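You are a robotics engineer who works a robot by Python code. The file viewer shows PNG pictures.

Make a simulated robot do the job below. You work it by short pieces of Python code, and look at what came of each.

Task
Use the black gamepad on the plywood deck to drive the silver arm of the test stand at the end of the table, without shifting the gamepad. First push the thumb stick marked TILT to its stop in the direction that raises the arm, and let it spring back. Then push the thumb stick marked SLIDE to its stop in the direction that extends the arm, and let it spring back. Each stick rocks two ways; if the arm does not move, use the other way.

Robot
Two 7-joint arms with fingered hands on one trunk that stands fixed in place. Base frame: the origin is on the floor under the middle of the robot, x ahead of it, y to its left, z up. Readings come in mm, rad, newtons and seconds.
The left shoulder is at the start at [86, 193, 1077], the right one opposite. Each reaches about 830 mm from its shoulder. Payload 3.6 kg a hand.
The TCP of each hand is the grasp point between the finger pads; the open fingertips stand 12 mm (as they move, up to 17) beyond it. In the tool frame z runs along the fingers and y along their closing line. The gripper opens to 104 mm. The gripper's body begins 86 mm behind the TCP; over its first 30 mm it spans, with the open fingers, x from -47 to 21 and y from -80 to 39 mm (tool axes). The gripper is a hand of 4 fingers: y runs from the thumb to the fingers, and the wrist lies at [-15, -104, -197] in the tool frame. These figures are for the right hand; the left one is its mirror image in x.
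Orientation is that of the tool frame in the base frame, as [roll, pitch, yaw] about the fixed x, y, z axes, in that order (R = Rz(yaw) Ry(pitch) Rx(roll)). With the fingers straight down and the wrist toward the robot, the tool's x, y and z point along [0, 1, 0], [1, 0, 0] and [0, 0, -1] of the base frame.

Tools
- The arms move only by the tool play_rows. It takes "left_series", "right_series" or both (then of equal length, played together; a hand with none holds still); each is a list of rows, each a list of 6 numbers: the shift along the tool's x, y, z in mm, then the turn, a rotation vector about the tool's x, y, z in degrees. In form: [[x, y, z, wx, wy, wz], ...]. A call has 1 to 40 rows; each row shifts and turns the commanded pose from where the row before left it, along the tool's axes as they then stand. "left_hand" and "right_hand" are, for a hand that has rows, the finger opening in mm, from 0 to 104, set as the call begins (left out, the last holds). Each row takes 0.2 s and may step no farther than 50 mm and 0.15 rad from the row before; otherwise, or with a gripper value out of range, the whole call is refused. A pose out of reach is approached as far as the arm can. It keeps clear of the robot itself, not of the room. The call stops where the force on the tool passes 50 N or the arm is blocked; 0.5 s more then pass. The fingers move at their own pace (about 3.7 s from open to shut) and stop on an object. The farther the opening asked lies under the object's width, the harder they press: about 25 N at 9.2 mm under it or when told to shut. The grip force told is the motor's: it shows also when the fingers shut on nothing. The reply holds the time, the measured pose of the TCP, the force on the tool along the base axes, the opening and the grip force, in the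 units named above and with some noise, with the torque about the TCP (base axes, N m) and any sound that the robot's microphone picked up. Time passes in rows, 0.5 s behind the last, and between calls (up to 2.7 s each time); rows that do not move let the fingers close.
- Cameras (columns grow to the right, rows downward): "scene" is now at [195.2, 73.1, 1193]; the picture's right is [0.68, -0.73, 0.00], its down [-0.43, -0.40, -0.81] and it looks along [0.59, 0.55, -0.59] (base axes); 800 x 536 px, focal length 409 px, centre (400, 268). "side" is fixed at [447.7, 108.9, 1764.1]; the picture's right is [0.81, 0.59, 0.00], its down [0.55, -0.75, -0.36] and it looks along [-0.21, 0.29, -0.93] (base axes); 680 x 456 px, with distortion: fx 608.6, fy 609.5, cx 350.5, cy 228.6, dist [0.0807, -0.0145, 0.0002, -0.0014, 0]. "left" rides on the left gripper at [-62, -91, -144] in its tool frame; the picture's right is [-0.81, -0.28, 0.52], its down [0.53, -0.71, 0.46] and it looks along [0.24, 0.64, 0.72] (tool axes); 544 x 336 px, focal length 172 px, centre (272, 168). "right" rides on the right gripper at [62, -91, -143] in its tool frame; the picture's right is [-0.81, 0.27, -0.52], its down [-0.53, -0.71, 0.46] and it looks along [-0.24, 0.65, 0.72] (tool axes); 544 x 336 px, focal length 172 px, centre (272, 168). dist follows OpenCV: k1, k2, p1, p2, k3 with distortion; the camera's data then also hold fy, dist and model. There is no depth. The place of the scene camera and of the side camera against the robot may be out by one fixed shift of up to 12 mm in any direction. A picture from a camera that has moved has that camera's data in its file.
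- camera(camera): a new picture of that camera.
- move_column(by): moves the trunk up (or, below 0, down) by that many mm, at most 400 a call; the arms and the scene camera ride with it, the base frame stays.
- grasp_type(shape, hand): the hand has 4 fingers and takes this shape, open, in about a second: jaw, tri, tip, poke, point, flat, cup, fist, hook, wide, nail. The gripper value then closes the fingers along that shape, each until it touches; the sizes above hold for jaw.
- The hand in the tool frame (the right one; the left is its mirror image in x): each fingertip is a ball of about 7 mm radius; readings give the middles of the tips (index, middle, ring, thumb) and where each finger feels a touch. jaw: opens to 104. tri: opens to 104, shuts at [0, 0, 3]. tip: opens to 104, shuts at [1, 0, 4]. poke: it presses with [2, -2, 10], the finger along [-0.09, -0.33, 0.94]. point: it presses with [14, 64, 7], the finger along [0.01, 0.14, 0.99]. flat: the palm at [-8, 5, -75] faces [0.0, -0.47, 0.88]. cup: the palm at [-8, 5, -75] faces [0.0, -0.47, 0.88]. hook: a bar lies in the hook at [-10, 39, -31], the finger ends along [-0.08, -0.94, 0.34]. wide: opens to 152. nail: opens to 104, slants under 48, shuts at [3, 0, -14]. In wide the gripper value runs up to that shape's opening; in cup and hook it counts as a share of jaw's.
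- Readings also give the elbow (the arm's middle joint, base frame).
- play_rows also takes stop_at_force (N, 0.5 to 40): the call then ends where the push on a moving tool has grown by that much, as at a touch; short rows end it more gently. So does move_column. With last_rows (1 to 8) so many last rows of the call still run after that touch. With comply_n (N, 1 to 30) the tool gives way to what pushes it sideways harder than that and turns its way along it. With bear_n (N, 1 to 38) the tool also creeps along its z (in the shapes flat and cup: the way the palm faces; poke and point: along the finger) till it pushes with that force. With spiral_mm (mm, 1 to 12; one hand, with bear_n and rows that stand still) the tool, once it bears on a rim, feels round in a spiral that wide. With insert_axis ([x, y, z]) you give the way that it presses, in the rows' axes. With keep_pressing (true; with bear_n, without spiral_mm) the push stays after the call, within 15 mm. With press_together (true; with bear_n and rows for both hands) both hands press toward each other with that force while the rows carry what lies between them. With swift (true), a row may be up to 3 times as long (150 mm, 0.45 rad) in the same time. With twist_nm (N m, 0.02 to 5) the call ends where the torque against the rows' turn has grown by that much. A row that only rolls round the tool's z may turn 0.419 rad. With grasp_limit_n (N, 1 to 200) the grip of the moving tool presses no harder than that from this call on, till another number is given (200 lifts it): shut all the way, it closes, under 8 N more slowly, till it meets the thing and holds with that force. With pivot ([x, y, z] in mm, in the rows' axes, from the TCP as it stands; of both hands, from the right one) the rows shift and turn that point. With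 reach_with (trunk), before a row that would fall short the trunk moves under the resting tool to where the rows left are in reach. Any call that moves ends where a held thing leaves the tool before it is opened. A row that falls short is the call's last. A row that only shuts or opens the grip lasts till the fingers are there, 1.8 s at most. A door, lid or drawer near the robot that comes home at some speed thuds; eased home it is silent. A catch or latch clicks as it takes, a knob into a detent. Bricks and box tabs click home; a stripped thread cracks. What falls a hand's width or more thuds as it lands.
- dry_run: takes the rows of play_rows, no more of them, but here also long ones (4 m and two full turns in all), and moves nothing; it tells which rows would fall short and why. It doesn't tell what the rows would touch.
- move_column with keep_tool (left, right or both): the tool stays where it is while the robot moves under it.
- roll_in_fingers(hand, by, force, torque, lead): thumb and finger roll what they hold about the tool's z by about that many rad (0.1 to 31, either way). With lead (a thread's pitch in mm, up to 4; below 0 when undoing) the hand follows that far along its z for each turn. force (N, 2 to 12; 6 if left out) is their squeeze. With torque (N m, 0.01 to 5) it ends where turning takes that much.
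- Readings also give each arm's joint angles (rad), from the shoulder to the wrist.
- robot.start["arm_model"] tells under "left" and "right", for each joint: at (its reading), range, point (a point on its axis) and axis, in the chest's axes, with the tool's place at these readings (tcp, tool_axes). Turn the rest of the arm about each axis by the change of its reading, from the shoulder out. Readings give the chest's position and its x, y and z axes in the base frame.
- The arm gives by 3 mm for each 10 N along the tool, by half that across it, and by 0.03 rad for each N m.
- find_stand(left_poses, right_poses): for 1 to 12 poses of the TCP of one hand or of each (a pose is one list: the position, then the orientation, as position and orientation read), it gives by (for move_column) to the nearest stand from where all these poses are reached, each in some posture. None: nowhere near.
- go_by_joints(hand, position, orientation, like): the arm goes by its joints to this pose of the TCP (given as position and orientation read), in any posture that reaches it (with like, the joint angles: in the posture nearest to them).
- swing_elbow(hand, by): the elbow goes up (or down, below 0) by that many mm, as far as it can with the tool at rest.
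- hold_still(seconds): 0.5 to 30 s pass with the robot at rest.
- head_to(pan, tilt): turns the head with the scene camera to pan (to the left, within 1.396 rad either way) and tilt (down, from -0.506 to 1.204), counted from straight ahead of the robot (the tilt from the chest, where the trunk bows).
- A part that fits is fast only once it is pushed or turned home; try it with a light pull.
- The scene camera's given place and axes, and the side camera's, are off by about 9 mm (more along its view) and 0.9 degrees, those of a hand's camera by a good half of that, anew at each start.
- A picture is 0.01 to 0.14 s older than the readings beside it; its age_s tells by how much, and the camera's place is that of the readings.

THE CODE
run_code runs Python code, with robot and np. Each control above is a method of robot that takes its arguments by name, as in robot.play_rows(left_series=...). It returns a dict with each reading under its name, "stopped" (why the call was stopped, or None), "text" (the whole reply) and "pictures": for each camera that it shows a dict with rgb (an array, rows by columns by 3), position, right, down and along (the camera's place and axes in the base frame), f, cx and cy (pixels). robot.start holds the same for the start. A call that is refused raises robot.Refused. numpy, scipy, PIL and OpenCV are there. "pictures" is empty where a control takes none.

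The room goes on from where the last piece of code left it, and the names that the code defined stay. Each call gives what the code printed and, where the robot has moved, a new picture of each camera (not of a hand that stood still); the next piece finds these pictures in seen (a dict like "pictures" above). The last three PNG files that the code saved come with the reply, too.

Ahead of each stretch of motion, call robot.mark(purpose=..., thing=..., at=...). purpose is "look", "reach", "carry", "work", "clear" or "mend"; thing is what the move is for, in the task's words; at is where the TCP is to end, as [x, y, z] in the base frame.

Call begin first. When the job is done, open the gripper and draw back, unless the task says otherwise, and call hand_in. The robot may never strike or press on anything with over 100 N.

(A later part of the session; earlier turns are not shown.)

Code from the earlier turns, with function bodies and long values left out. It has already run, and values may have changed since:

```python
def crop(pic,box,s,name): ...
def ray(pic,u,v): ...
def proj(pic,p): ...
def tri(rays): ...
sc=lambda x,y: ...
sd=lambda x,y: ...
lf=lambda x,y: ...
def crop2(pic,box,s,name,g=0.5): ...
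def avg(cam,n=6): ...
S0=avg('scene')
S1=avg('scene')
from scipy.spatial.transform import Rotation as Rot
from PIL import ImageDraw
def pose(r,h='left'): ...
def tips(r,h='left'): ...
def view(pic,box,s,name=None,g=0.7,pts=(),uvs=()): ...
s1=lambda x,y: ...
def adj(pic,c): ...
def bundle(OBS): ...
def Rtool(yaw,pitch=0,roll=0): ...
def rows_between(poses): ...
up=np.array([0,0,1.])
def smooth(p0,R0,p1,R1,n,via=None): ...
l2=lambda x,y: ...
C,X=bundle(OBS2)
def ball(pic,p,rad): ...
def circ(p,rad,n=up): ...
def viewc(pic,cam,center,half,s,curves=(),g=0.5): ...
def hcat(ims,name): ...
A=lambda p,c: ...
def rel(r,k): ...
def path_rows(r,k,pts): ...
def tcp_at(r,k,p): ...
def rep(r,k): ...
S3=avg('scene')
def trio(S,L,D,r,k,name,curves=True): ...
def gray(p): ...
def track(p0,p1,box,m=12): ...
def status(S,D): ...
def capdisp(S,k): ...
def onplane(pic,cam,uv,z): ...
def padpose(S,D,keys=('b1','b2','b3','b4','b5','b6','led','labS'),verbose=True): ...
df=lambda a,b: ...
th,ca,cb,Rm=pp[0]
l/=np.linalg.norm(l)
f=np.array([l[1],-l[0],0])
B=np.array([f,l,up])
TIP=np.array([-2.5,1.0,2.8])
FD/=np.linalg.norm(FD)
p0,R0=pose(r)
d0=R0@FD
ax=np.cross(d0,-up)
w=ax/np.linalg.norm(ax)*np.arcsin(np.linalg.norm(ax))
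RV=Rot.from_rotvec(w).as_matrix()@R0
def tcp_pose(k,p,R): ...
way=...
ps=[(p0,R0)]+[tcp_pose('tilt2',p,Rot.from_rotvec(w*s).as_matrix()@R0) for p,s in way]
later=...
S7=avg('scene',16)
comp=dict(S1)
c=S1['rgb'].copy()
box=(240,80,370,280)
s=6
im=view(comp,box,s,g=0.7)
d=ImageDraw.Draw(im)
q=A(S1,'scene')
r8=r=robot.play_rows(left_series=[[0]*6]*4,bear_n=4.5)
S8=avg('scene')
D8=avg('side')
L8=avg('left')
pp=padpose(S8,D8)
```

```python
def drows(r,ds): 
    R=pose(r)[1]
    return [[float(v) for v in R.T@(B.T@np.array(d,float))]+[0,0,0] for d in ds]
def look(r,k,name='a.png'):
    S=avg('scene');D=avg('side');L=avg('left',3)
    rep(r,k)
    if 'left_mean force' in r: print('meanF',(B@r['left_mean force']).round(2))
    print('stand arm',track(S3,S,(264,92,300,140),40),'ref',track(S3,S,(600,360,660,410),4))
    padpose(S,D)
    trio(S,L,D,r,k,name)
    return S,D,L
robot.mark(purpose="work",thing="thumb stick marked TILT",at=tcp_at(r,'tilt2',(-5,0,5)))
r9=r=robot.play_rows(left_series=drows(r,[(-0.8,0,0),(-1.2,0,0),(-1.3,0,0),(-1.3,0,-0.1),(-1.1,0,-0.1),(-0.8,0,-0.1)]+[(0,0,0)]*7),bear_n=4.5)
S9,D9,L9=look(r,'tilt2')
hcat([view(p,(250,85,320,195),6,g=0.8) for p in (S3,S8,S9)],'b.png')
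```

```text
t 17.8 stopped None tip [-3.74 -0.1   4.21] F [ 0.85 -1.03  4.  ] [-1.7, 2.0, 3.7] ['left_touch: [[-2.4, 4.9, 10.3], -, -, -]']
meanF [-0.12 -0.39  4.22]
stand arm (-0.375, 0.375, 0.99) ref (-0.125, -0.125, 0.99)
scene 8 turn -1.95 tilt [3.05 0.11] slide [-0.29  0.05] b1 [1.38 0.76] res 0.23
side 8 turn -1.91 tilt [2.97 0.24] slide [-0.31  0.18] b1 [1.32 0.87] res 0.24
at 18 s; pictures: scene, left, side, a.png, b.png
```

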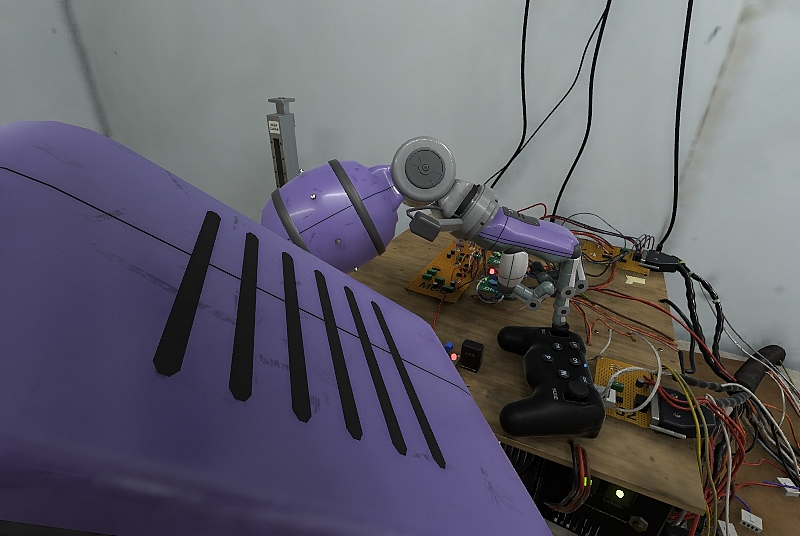

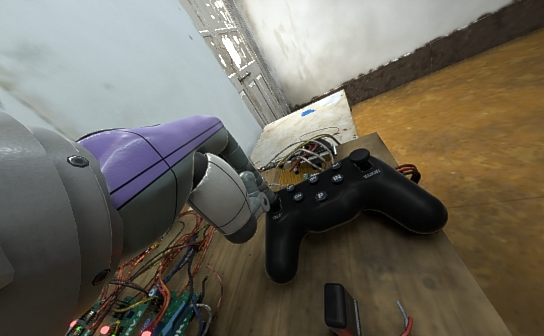

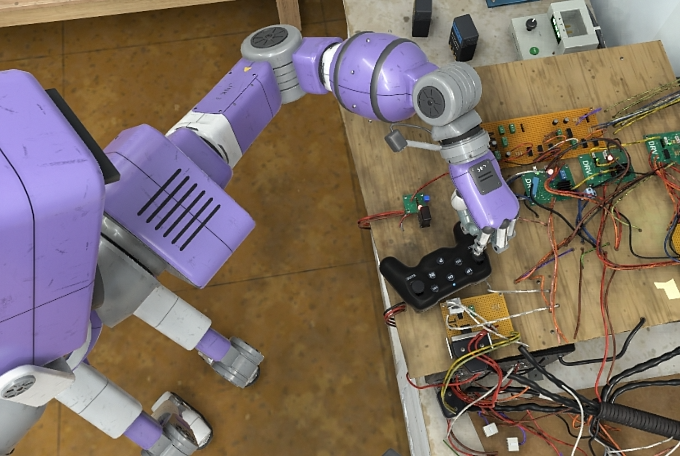

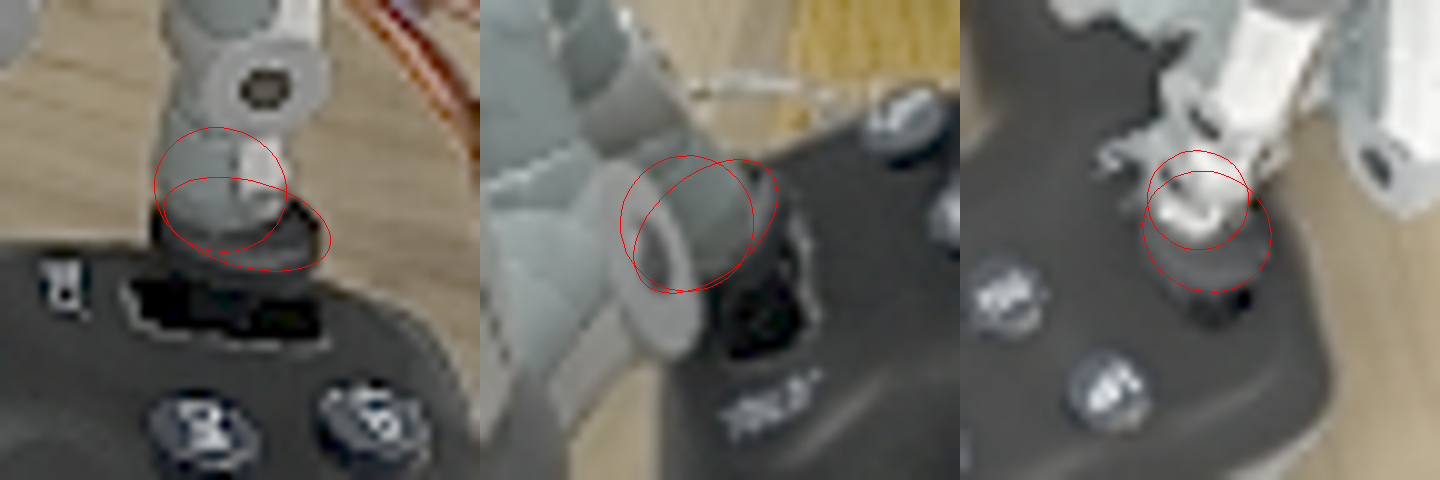

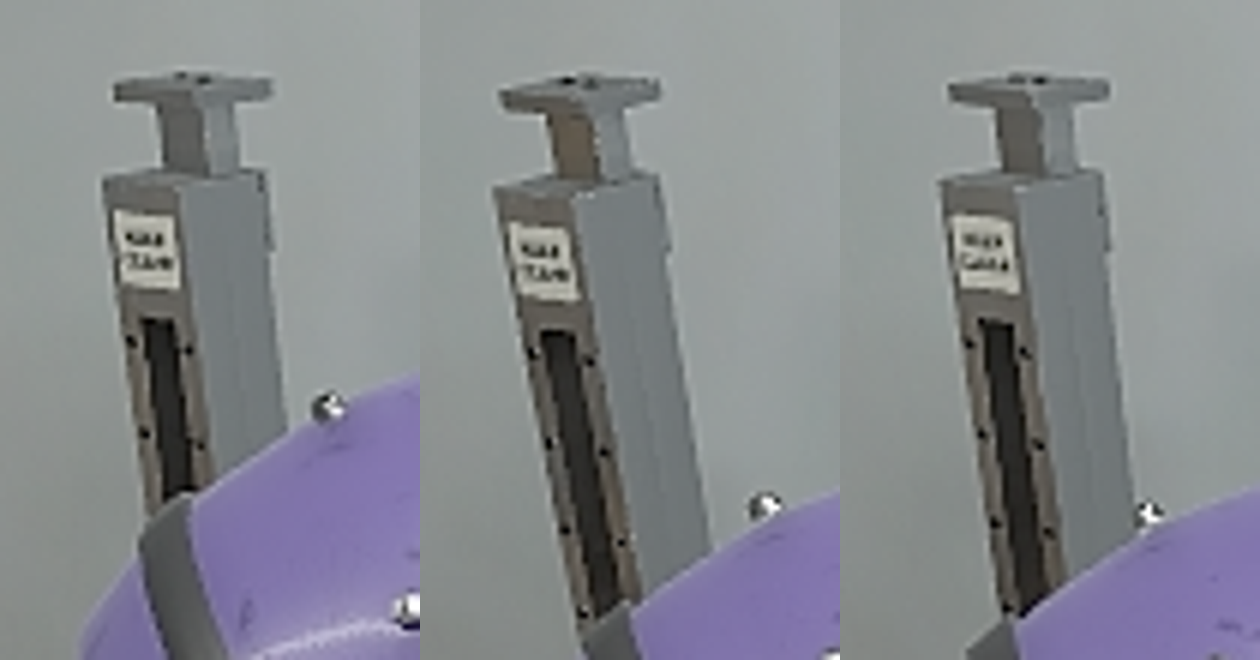

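```python
r10=r=robot.hold_still(seconds=1.0)
S10,D10,L10=look(r,'tilt2')
for n,Sx in (('S8',S8),('S9',S9),('S10',S10)): print(n,'cap',track(S7,Sx,(560,328,574,334),6),'arm',track(S9,Sx,(264,92,300,140),12))
hcat([view(p,(540,305,580,345),9,g=0.4) for p in (S7,S8,S9,S10)],'b.png')
```

```text
t 18.9 stopped None tip [-7.92 -1.63  5.55] F [-0.45  0.22  4.7 ] [-2.9, -1.1, 1.7] ['left_touch: [[-5.8, 0.5, 9.4], -, -, -]']
meanF [ 0.09 -0.47  4.27]
stand arm (-0.5, 0.125, 0.99) ref (0.0, 0.0, 1.0)
scene 8 turn -1.92 tilt [3.01 0.11] slide [-0.29  0.05] b1 [1.36 0.74] res 0.21
side 8 turn -1.75 tilt [2.83 0.21] slide [-0.19  0.15] b1 [1.32 0.78] res 0.21
S8 cap (0.75, 0.375, 0.99) arm (-3.875, 1.25, 0.94)
S9 cap (-1.125, -0.375, 0.98) arm (0.0, 0.0, 1.0)
S10 cap (-4.25, -1.125, 0.88) arm (0.0, -0.125, 1.0)
at 19 s; pictures: scene, side, a.png, b.png
```

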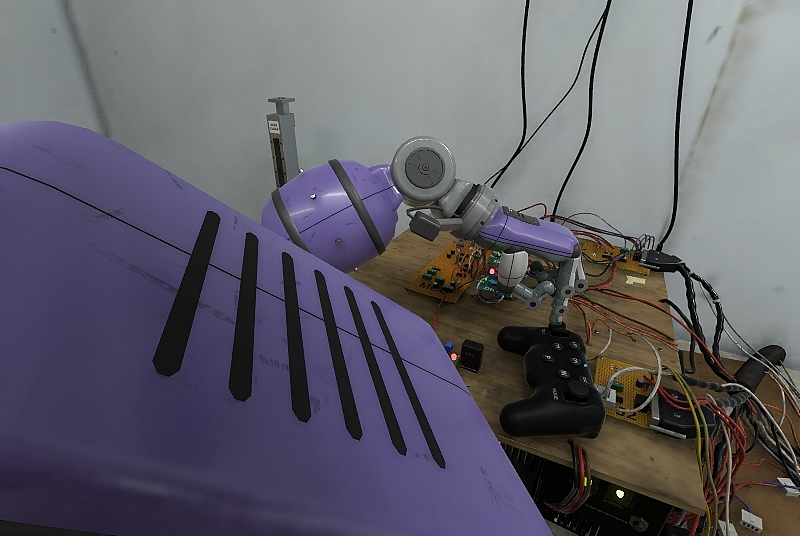

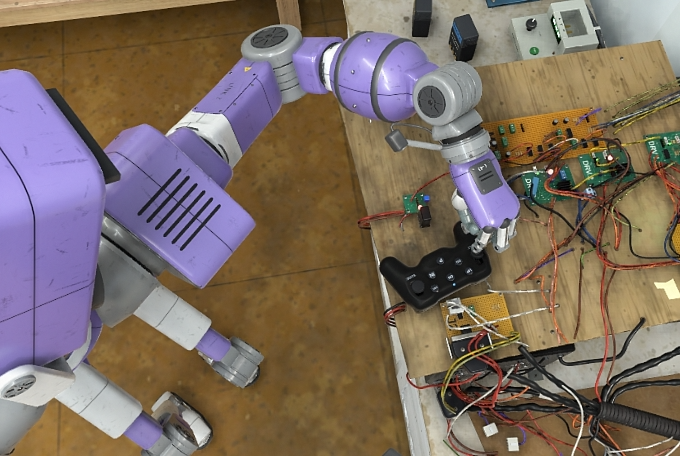

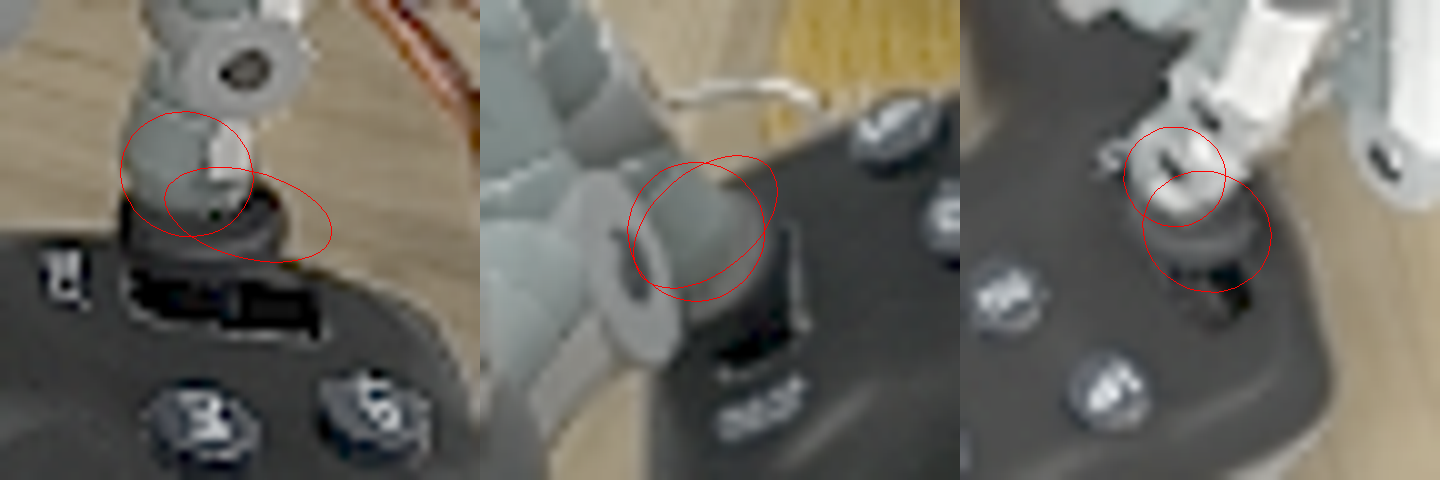

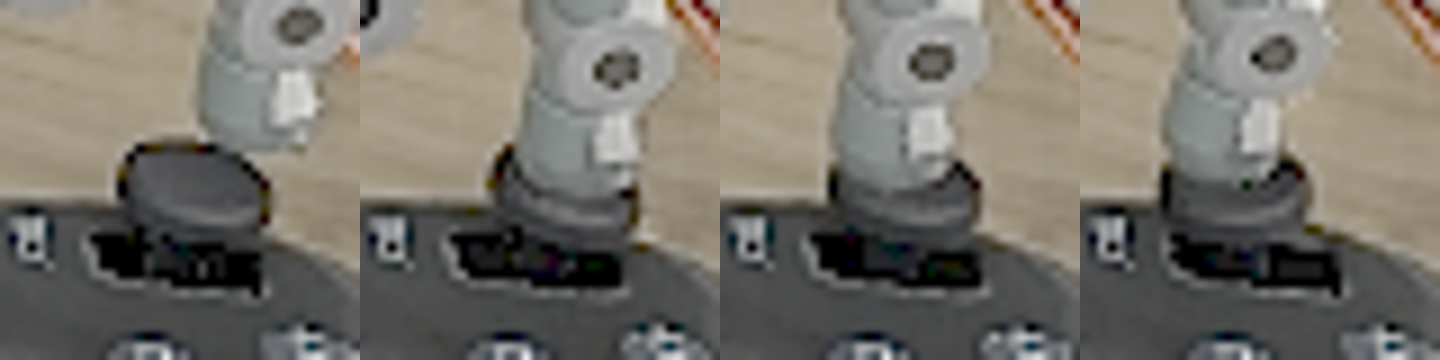

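```python
def nom(r,k):
    p,R=pose(r);return (B@(p+R@TIP-X[k])).round(2)
print(nom(r,'tilt2'))
robot.mark(purpose="work",thing="thumb stick marked TILT",at=[float(v) for v in (pose(r)[0]-5.5*f-1.5*up).round()])
r11=r=robot.play_rows(left_series=drows(r,[(-0.9,0,-0.2),(-1.3,0,-0.3),(-1.3,0,-0.3),(-1.2,0,-0.4),(-0.8,0,-0.3)]+[(0,0,0)]*4),bear_n=4.5)
S11,D11,L11=look(r,'tilt2');print(nom(r,'tilt2'))
hcat([view(p,(535,303,575,343),11,g=0.4) for p in (S7,S10,S11)],'b.png')
```

```text
[-5.58 -1.2   5.19]
t 21.3 stopped None tip [-12.26  -1.19   2.11] F [-1.21 -0.71  5.1 ] [-2.3, -0.2, 3.5] ['left_touch: [[-5.3, 2.1, 10.1], -, -, -]']
meanF [-0.81  0.37  3.78]
stand arm (-0.25, 0.375, 0.99) ref (0.125, 0.0, 0.99)
scene 8 turn -2.02 tilt [3.21 0.15] slide [-0.26  0.09] b1 [1.47 0.82] res 0.41
side 8 turn -1.85 tilt [2.94 0.19] slide [-0.24  0.14] b1 [1.35 0.81] res 0.25
[-11.36  -1.27   3.19]
at 21 s; pictures: scene, left, side, a.png, b.png
```

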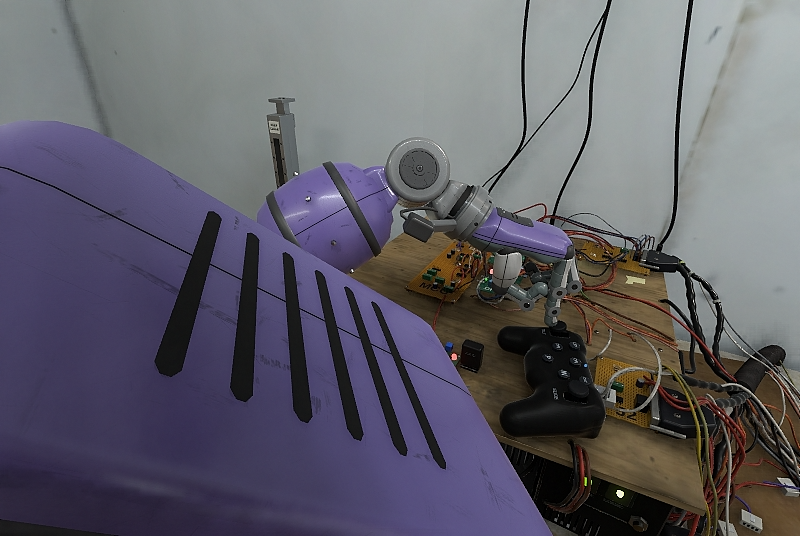

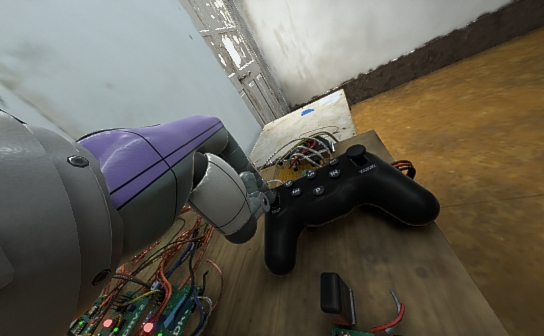

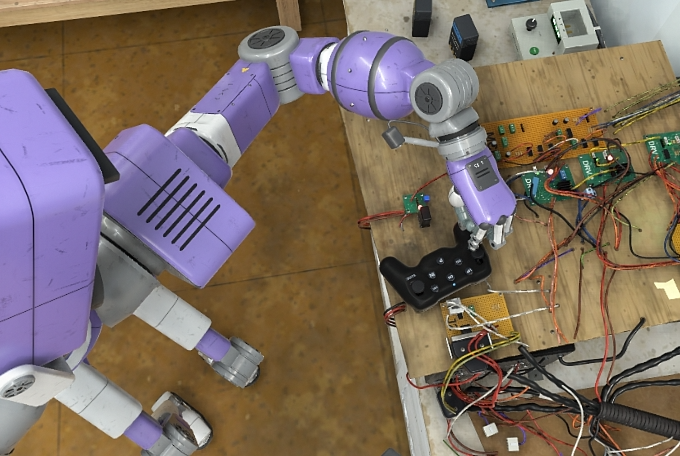

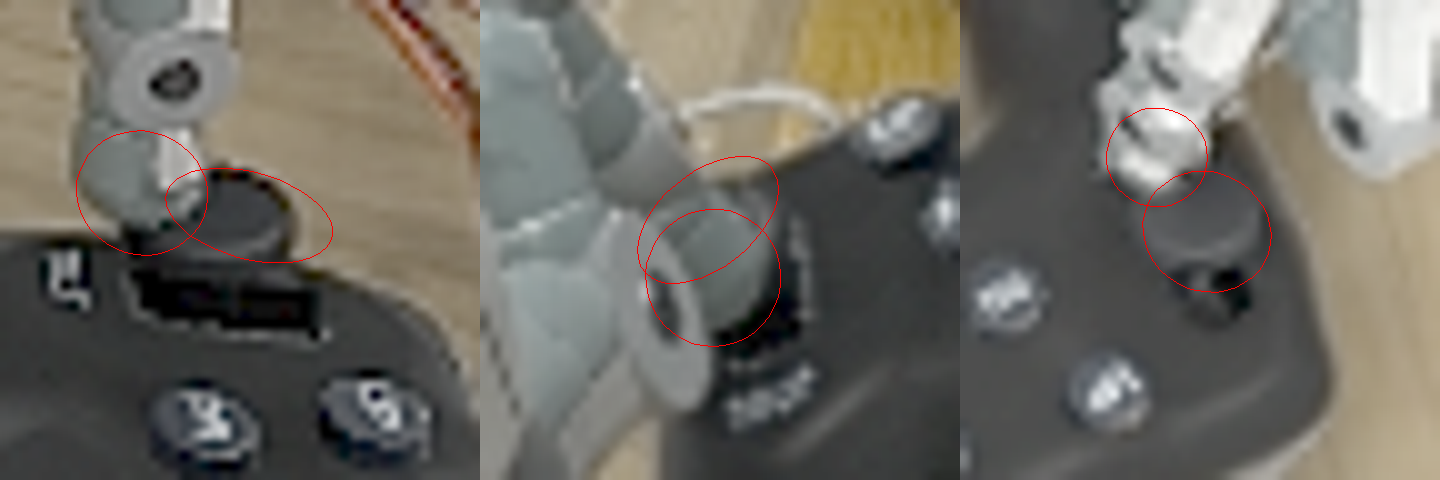

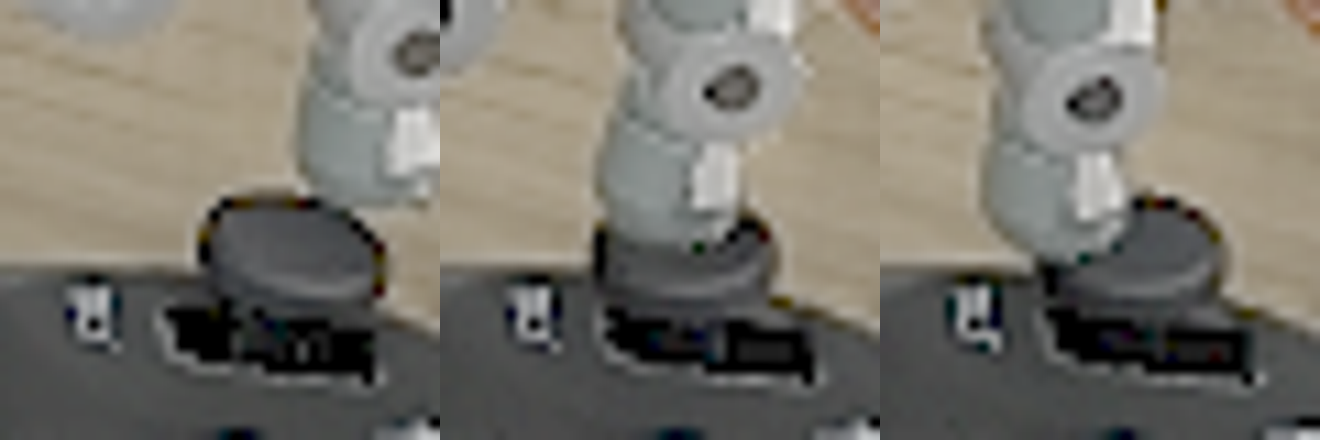

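```python
robot.mark(purpose="work",thing="thumb stick marked TILT",at=[float(v) for v in (pose(r)[0]-4.2*f-2*up).round()])
r12=r=robot.play_rows(left_series=drows(r,[(-0.8,0,-0.6),(-1.2,0,-0.6),(-1.2,0,-0.5),(-1.0,0,-0.3)]+[(0,0,0)]*2),bear_n=5.5)
S12,D12,L12=look(r,'tilt2');print(nom(r,'tilt2'))
hcat([view(p,(535,303,575,343),11,g=0.4) for p in (S7,S11,S12)],'b.png')
```

```text
t 22.8 stopped None tip [-14.62  -0.18   2.32] F [-1.48 -1.74  7.4 ] [-2.5, 3.3, 3.8] ['left_touch: [[-3.7, 6.0, 11.7], -, -, -]']
meanF [-1.91 -1.98  6.22]
stand arm (-0.25, 0.375, 0.99) ref (0.0, 0.0, 1.0)
scene 8 turn -1.96 tilt [3.1  0.21] slide [-0.27  0.15] b1 [1.41 0.86] res 0.18
side 8 turn -1.9 tilt [2.99 0.3 ] slide [-0.28  0.24] b1 [1.35 0.92] res 0.28
[-17.13  -0.23   2.49]
at 23 s; pictures: scene, left, side, a.png, b.png
```

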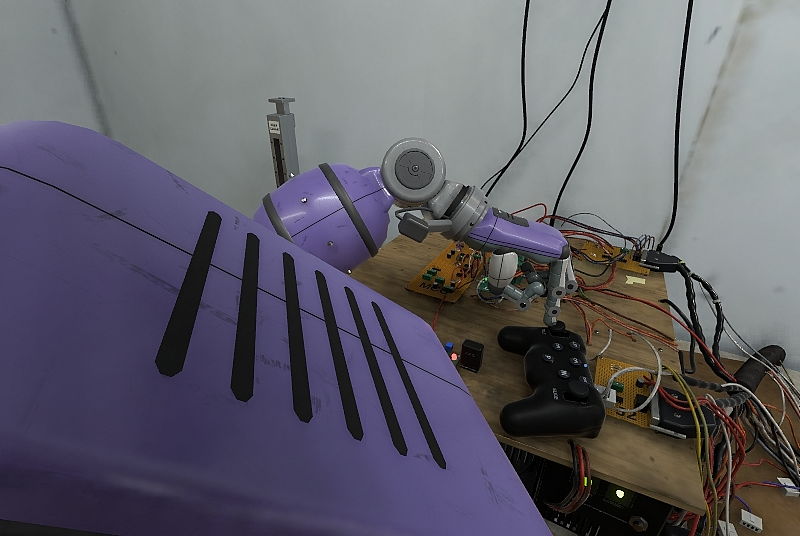

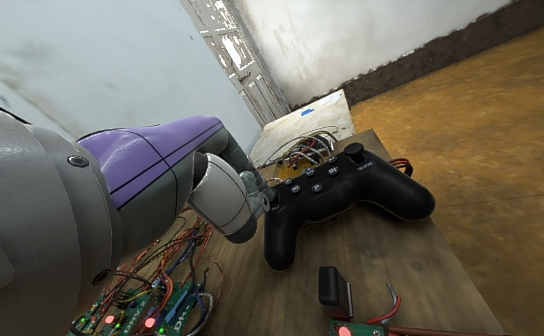

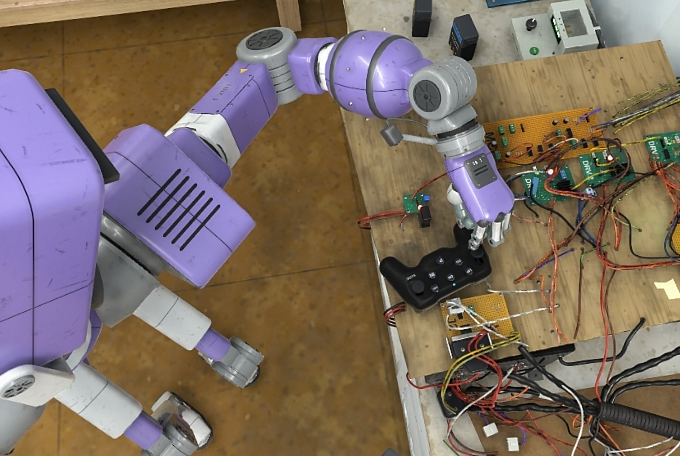

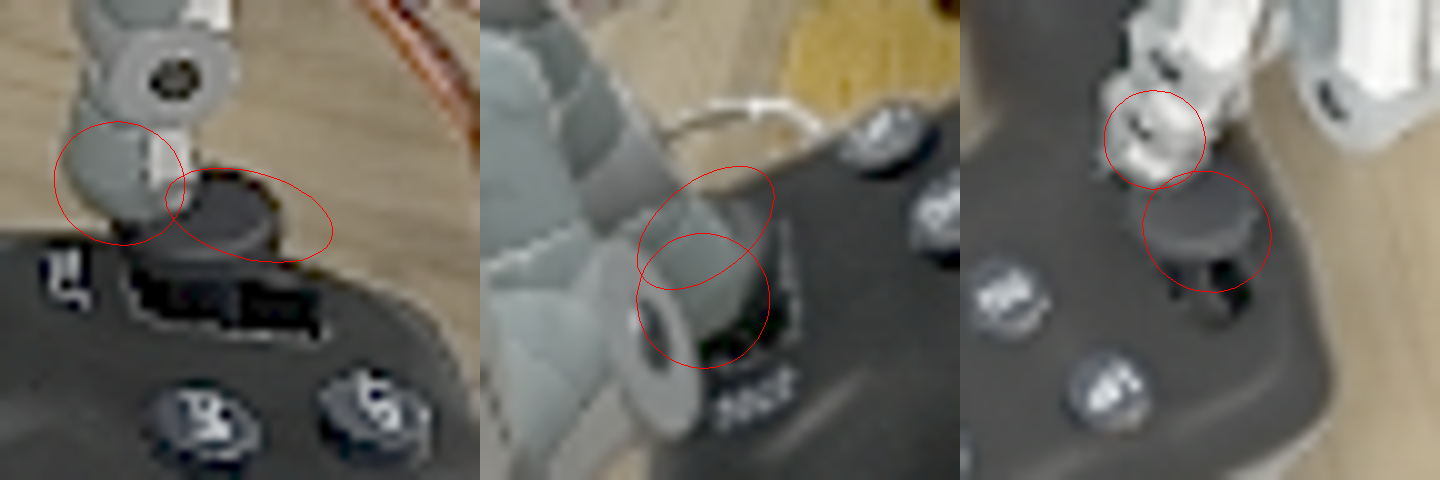

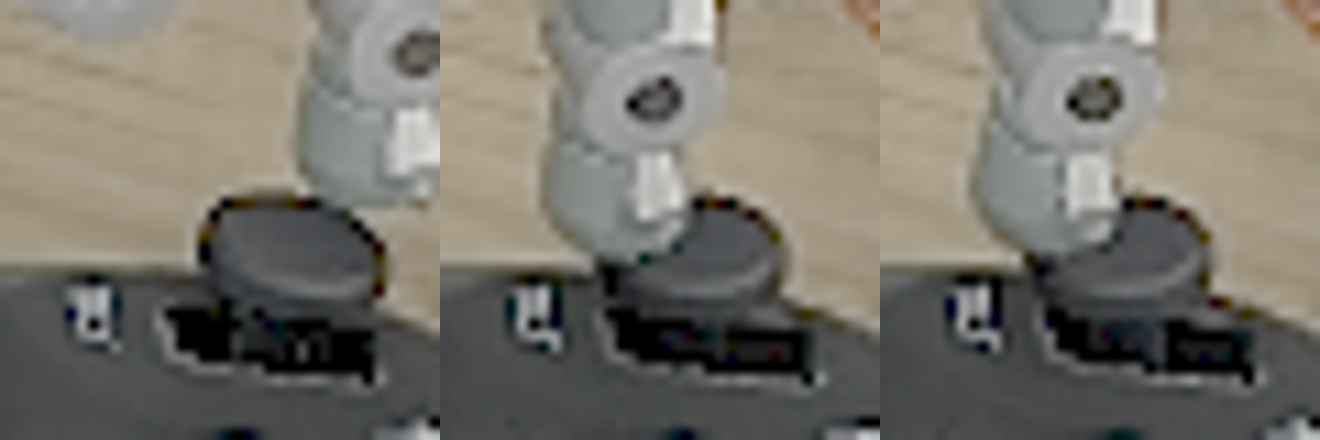

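```python
def nrows(r,k,pts):
    cur=nom(r,k);ds=[]
    for p in pts: ds.append(np.array(p,float)-cur);cur=np.array(p,float)
    return drows(r,ds)
robot.mark(purpose="reach",thing="thumb stick marked TILT",at=[float(v) for v in tcp_pose('tilt2',(4,0,9),RV)[0].round()])
r13=r=robot.play_rows(left_series=nrows(r,'tilt2',[(-15,-0.2,6.5),(-10.5,-0.3,10.5),(-4,-0.5,12),(1,-0.6,11.3),(3.2,-0.7,10.2)]))
S13,D13,L13=look(r,'tilt2');print(nom(r,'tilt2'))
```

```text
t 24.3 stopped None tip [ 1.27 -1.19  5.94] F [ 0.31 -0.18 -0.2 ] [-3.0, -2.2, 2.2] []
stand arm (-0.625, 0.125, 0.99) ref (0.0, 0.0, 1.0)
scene 8 turn -2.0 tilt [3.13 0.24] slide [-0.32  0.18] b1 [1.4 0.9] res 0.38
side 8 turn -1.93 tilt [3.   0.23] slide [-0.31  0.17] b1 [1.35 0.86] res 0.23
[ 4.47 -0.56  6.38]
at 24 s; pictures: scene, left, side, a.png
```

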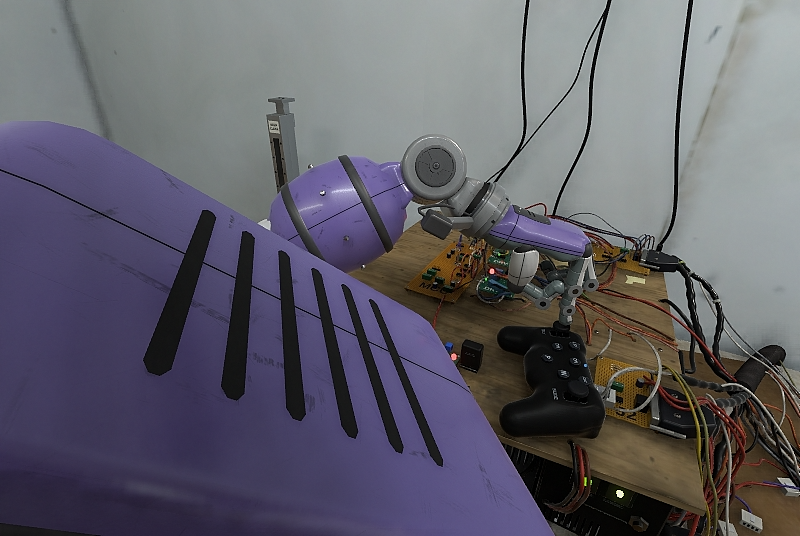

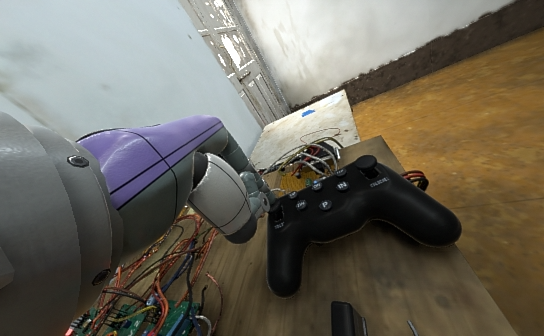

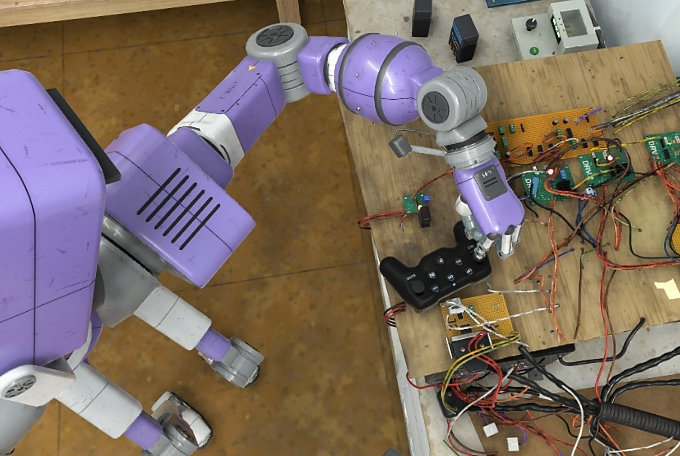

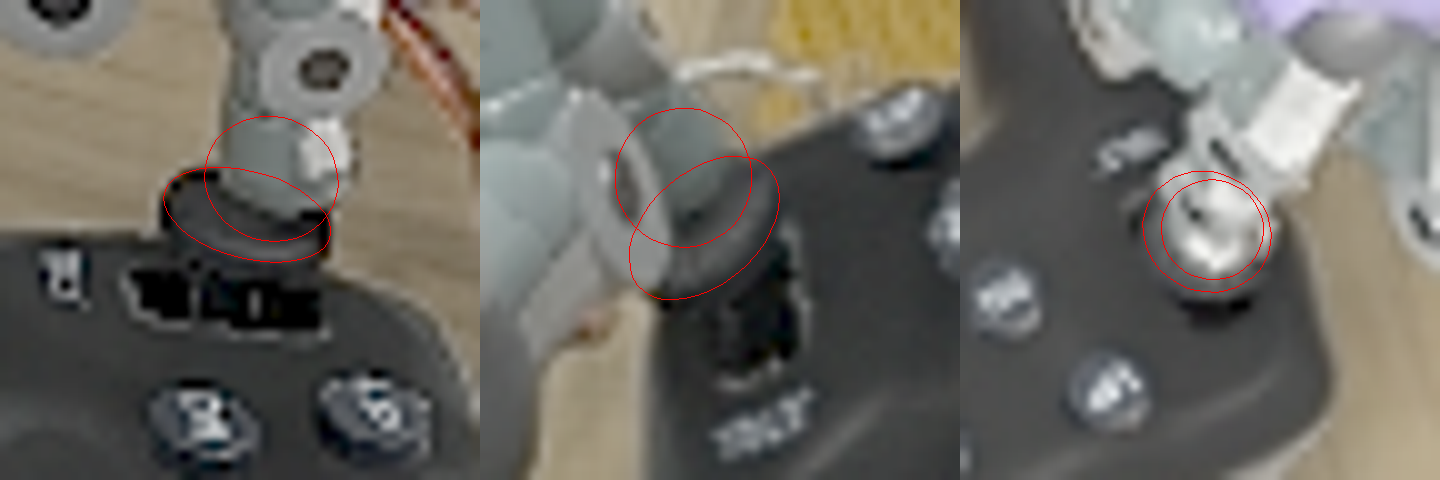

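```python
robot.mark(purpose="work",thing="thumb stick marked TILT",at=[float(v) for v in tcp_pose('tilt2',(14,0,1),RV)[0].round()])
r14=r=robot.play_rows(left_series=drows(r,[(0,0.1,0),(0.4,0.1,-0.2),(1.2,0.1,-0.4),(1.8,0,-0.6),(1.9,0,-0.7),(1.8,0,-0.7),(1.5,0,-0.6),(0.9,0,-0.4)]+[(0,0,0)]*3),bear_n=5)
S14,D14,L14=look(r,'tilt2');print(nom(r,'tilt2'))
hcat([view(p,(543,305,583,345),12,g=0.4) for p in (S7,S14)],'b.png')
```

```text
t 27.0 stopped None tip [13.88 -0.58  1.7 ] F [ 0.76 -0.4   5.  ] [-2.1, 0.6, 2.4] ['left_touch: [[-1.4, -4.1, 5.5], -, -, -]', 'heard: thud']
meanF [ 0.71 -0.21  4.74]
stand arm (-29.0, -3.25, 0.53) ref (0.0, 0.0, 1.0)
scene 8 turn -2.02 tilt [3.06 0.09] slide [-0.4   0.03] b1 [1.33 0.76] res 0.7
side 8 turn -1.92 tilt [3.01 0.24] slide [-0.29  0.19] b1 [1.36 0.88] res 0.21
[14.4  -0.99  1.49]
at 28 s; pictures: scene, left, side, a.png, b.png
```

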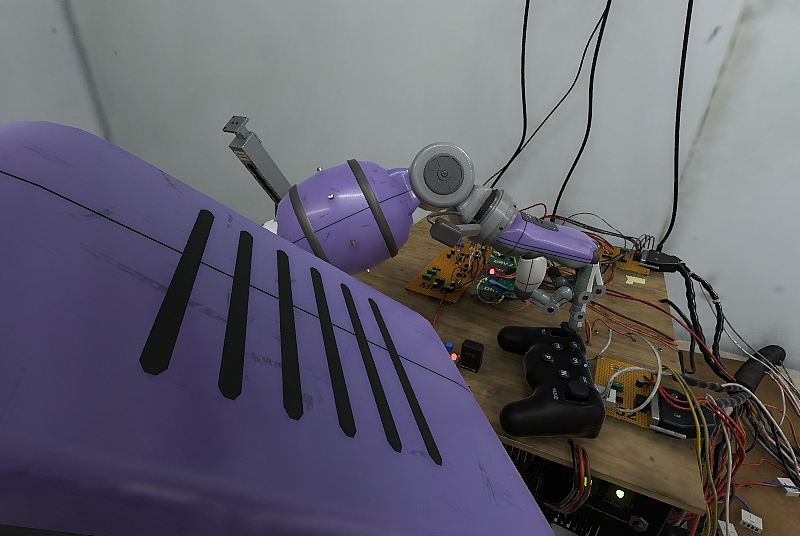

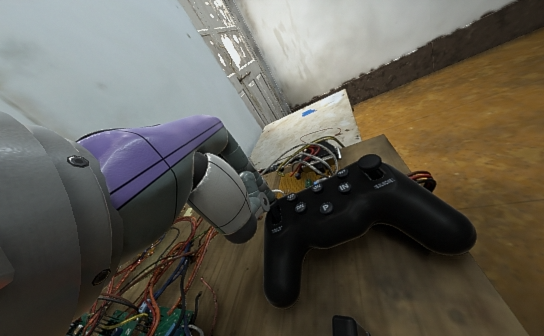

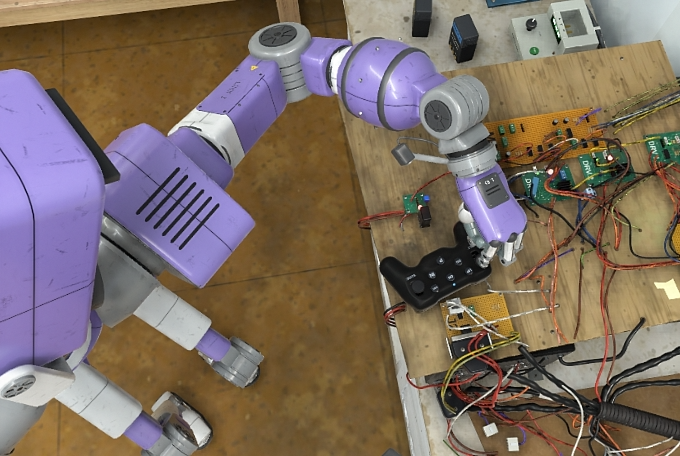

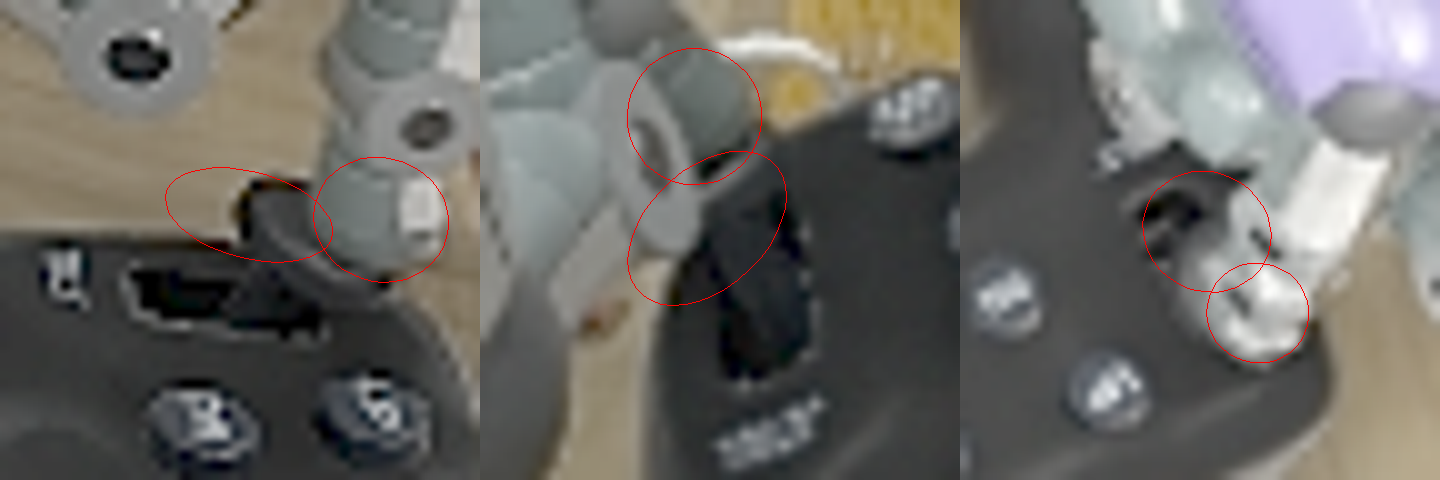

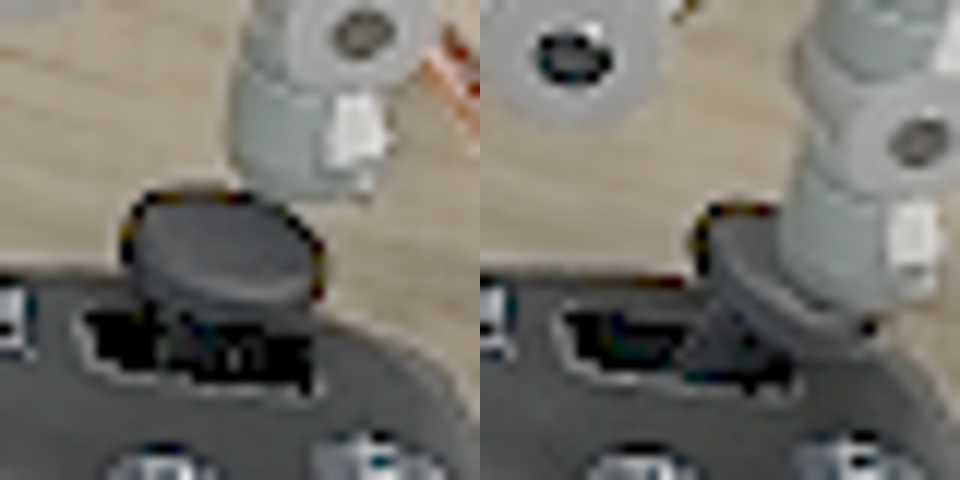

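```python
S14b=avg('scene')
robot.mark(purpose="work",thing="thumb stick marked TILT",at=[float(v) for v in tcp_pose('tilt2',(16.8,0,0),RV)[0].round()])
r15=r=robot.play_rows(left_series=drows(r,[(0.8,0.1,-0.5),(0.9,0.1,-0.5),(0.7,0,-0.4)]+[(0,0,0)]*3),bear_n=5.8)
S15,D15,L15=look(r,'tilt2');print(nom(r,'tilt2'))
print('cap rear edge',track(S14,S14b,(556,319,566,334),5),track(S14,S15,(556,319,566,334),5),'arm',track(S14,S14b,(220,112,265,165),20),track(S14,S15,(220,112,265,165),20))
hcat([view(p,(545,305,585,345),11,g=0.4) for p in (S14,S14b,S15)],'b.png')
```

```text
t 32.1 stopped None tip [15.93 -0.68  0.1 ] F [-0.41 -1.43  6.2 ] [-2.1, 0.6, 2.4] ['left_touch: [[-2.0, -3.3, 6.1], -, -, -]']
meanF [-0.31 -0.12  6.35]
stand arm (-33.125, -18.0, 0.5) ref (0.125, 0.0, 0.99)
scene 8 turn -1.97 tilt [3.24 0.13] slide [-0.15  0.07] b1 [1.54 0.78] res 0.62
side 8 turn -1.92 tilt [3.01 0.24] slide [-0.29  0.19] b1 [1.36 0.88] res 0.21
[16.46 -1.08 -0.11]
cap rear edge (0.0, 0.0, 1.0) (0.125, 0.0, 1.0) arm (6.875, 0.5, 0.16) (9.125, 12.75, 0.1)
at 32 s; pictures: scene, side, a.png, b.png
```

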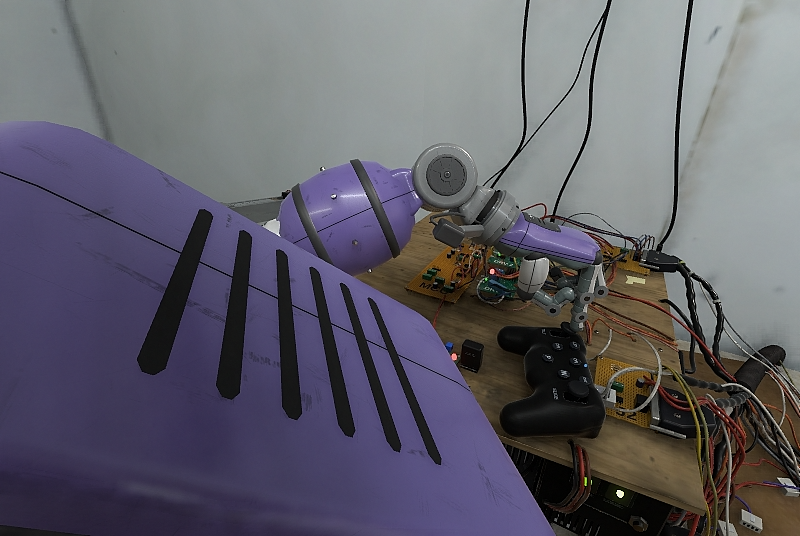

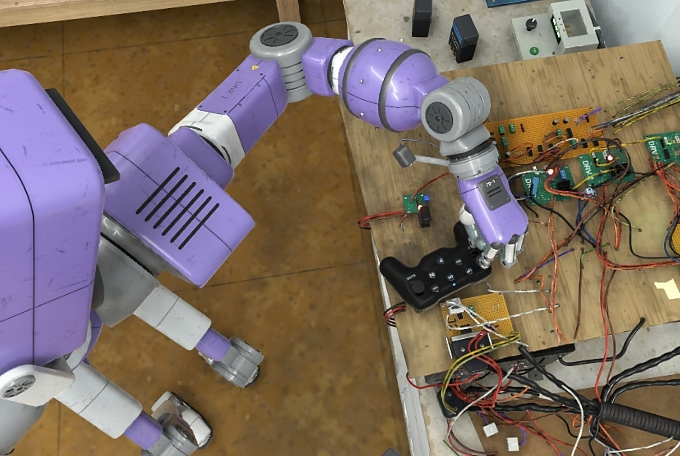

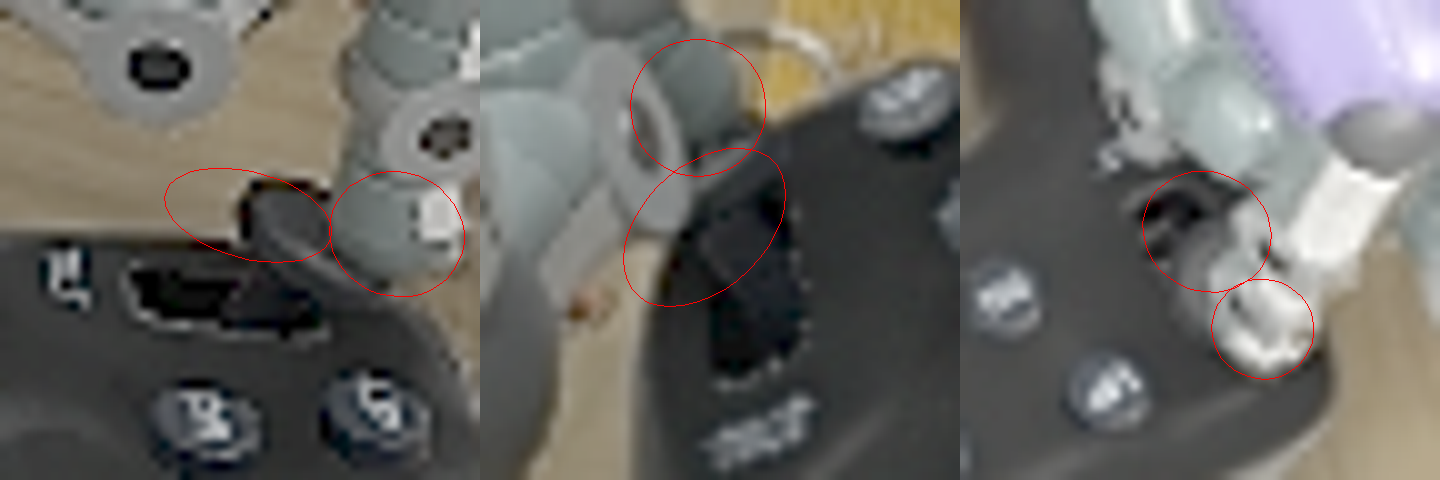

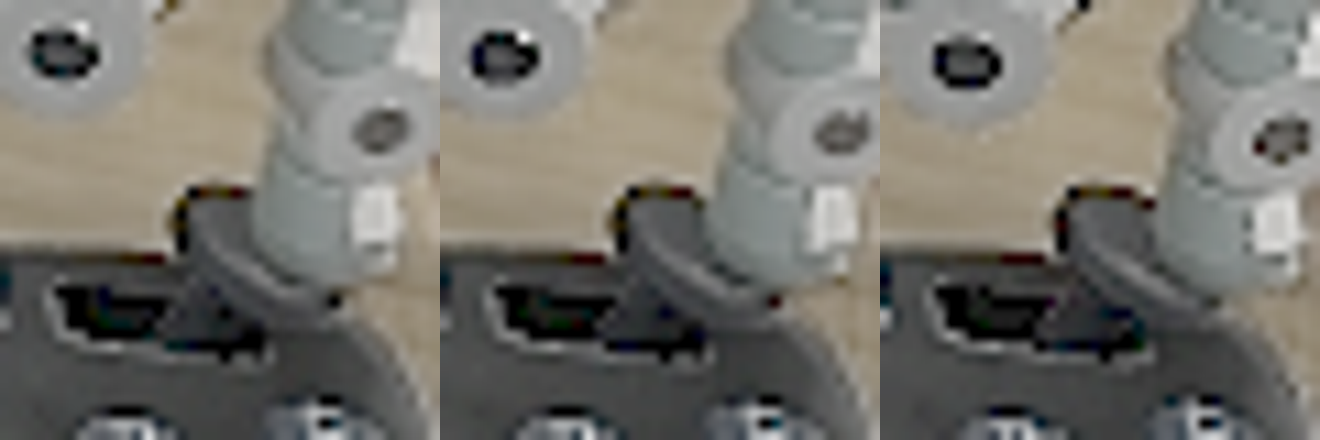

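```python
Ld=np.linalg.norm((X['tilt2']-X['slide2'])[:2]);dz=X['slide2'][2]-X['tilt2'][2]
robot.mark(purpose="reach",thing="thumb stick marked SLIDE",at=[float(v) for v in tcp_pose('slide2',(3.5,0,11),RV)[0].round()])
way=[(15.5,-1,5),(13.5,-1,12),(11.5,-2.5,19),(9.5,-10,25),(7.5,-26,28),(6,-48,29),(4.8,-70,27.5),(4,-87,23.5),(3.6,-96,18.5),(3.5,-Ld-0.5,14+dz)]
rows=nrows(r,'tilt2',way)
d=robot.dry_run(left_series=rows);print(d['text'])
r16=r=robot.play_rows(left_series=rows)
S16,D16,L16=look(r,'slide2');print(nom(r,'slide2'),r['left_elbow'],r['chest position'])
view(S16,(150,140,350,280),6,'b.png',g=0.7)
piv=np.array([165,1030,885.]);dirn=np.array([-0.66,-0.75,0])
for s in (150,230,330): print(s,proj(A(D16,'side'),piv+s*dirn),proj(A(S16,'scene'),piv+s*dirn))
```

```text
every row is in reach
left fingertips at the last pose, as now bent (base frame): [[387.0, 329.0, 941.0], [374.0, 351.0, 985.0], [376.0, 369.0, 991.0], [371.0, 336.0, 981.0]]
t 34.6 stopped None tip [ 4.95 -0.03 10.82] F [ 0.72  0.36 -0.5 ] [-2.2, 1.1, 4.4] []
stand arm (-33.625, -18.125, 0.5) ref (0.0, 0.0, 0.99)
scene 3 turn -1.63 tilt [2.59 0.5 ] slide [-0.21  0.44] b1 [1.19 1.04] res 0.16
side too few
[ 4.33 -0.21 12.32] [0.3, 470.3, 957.0] [68.7, 1.0, 1088.0]
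150 [453.0405755  -60.78467803] [250.20700689 227.67412701]
230 [410.16614737 -52.5735947 ] [218.94984489 242.56324909]
330 [356.23322379 -42.5145826 ] [171.59759613 265.11914883]
at 35 s; pictures: scene, left, side, a.png, b.png
```

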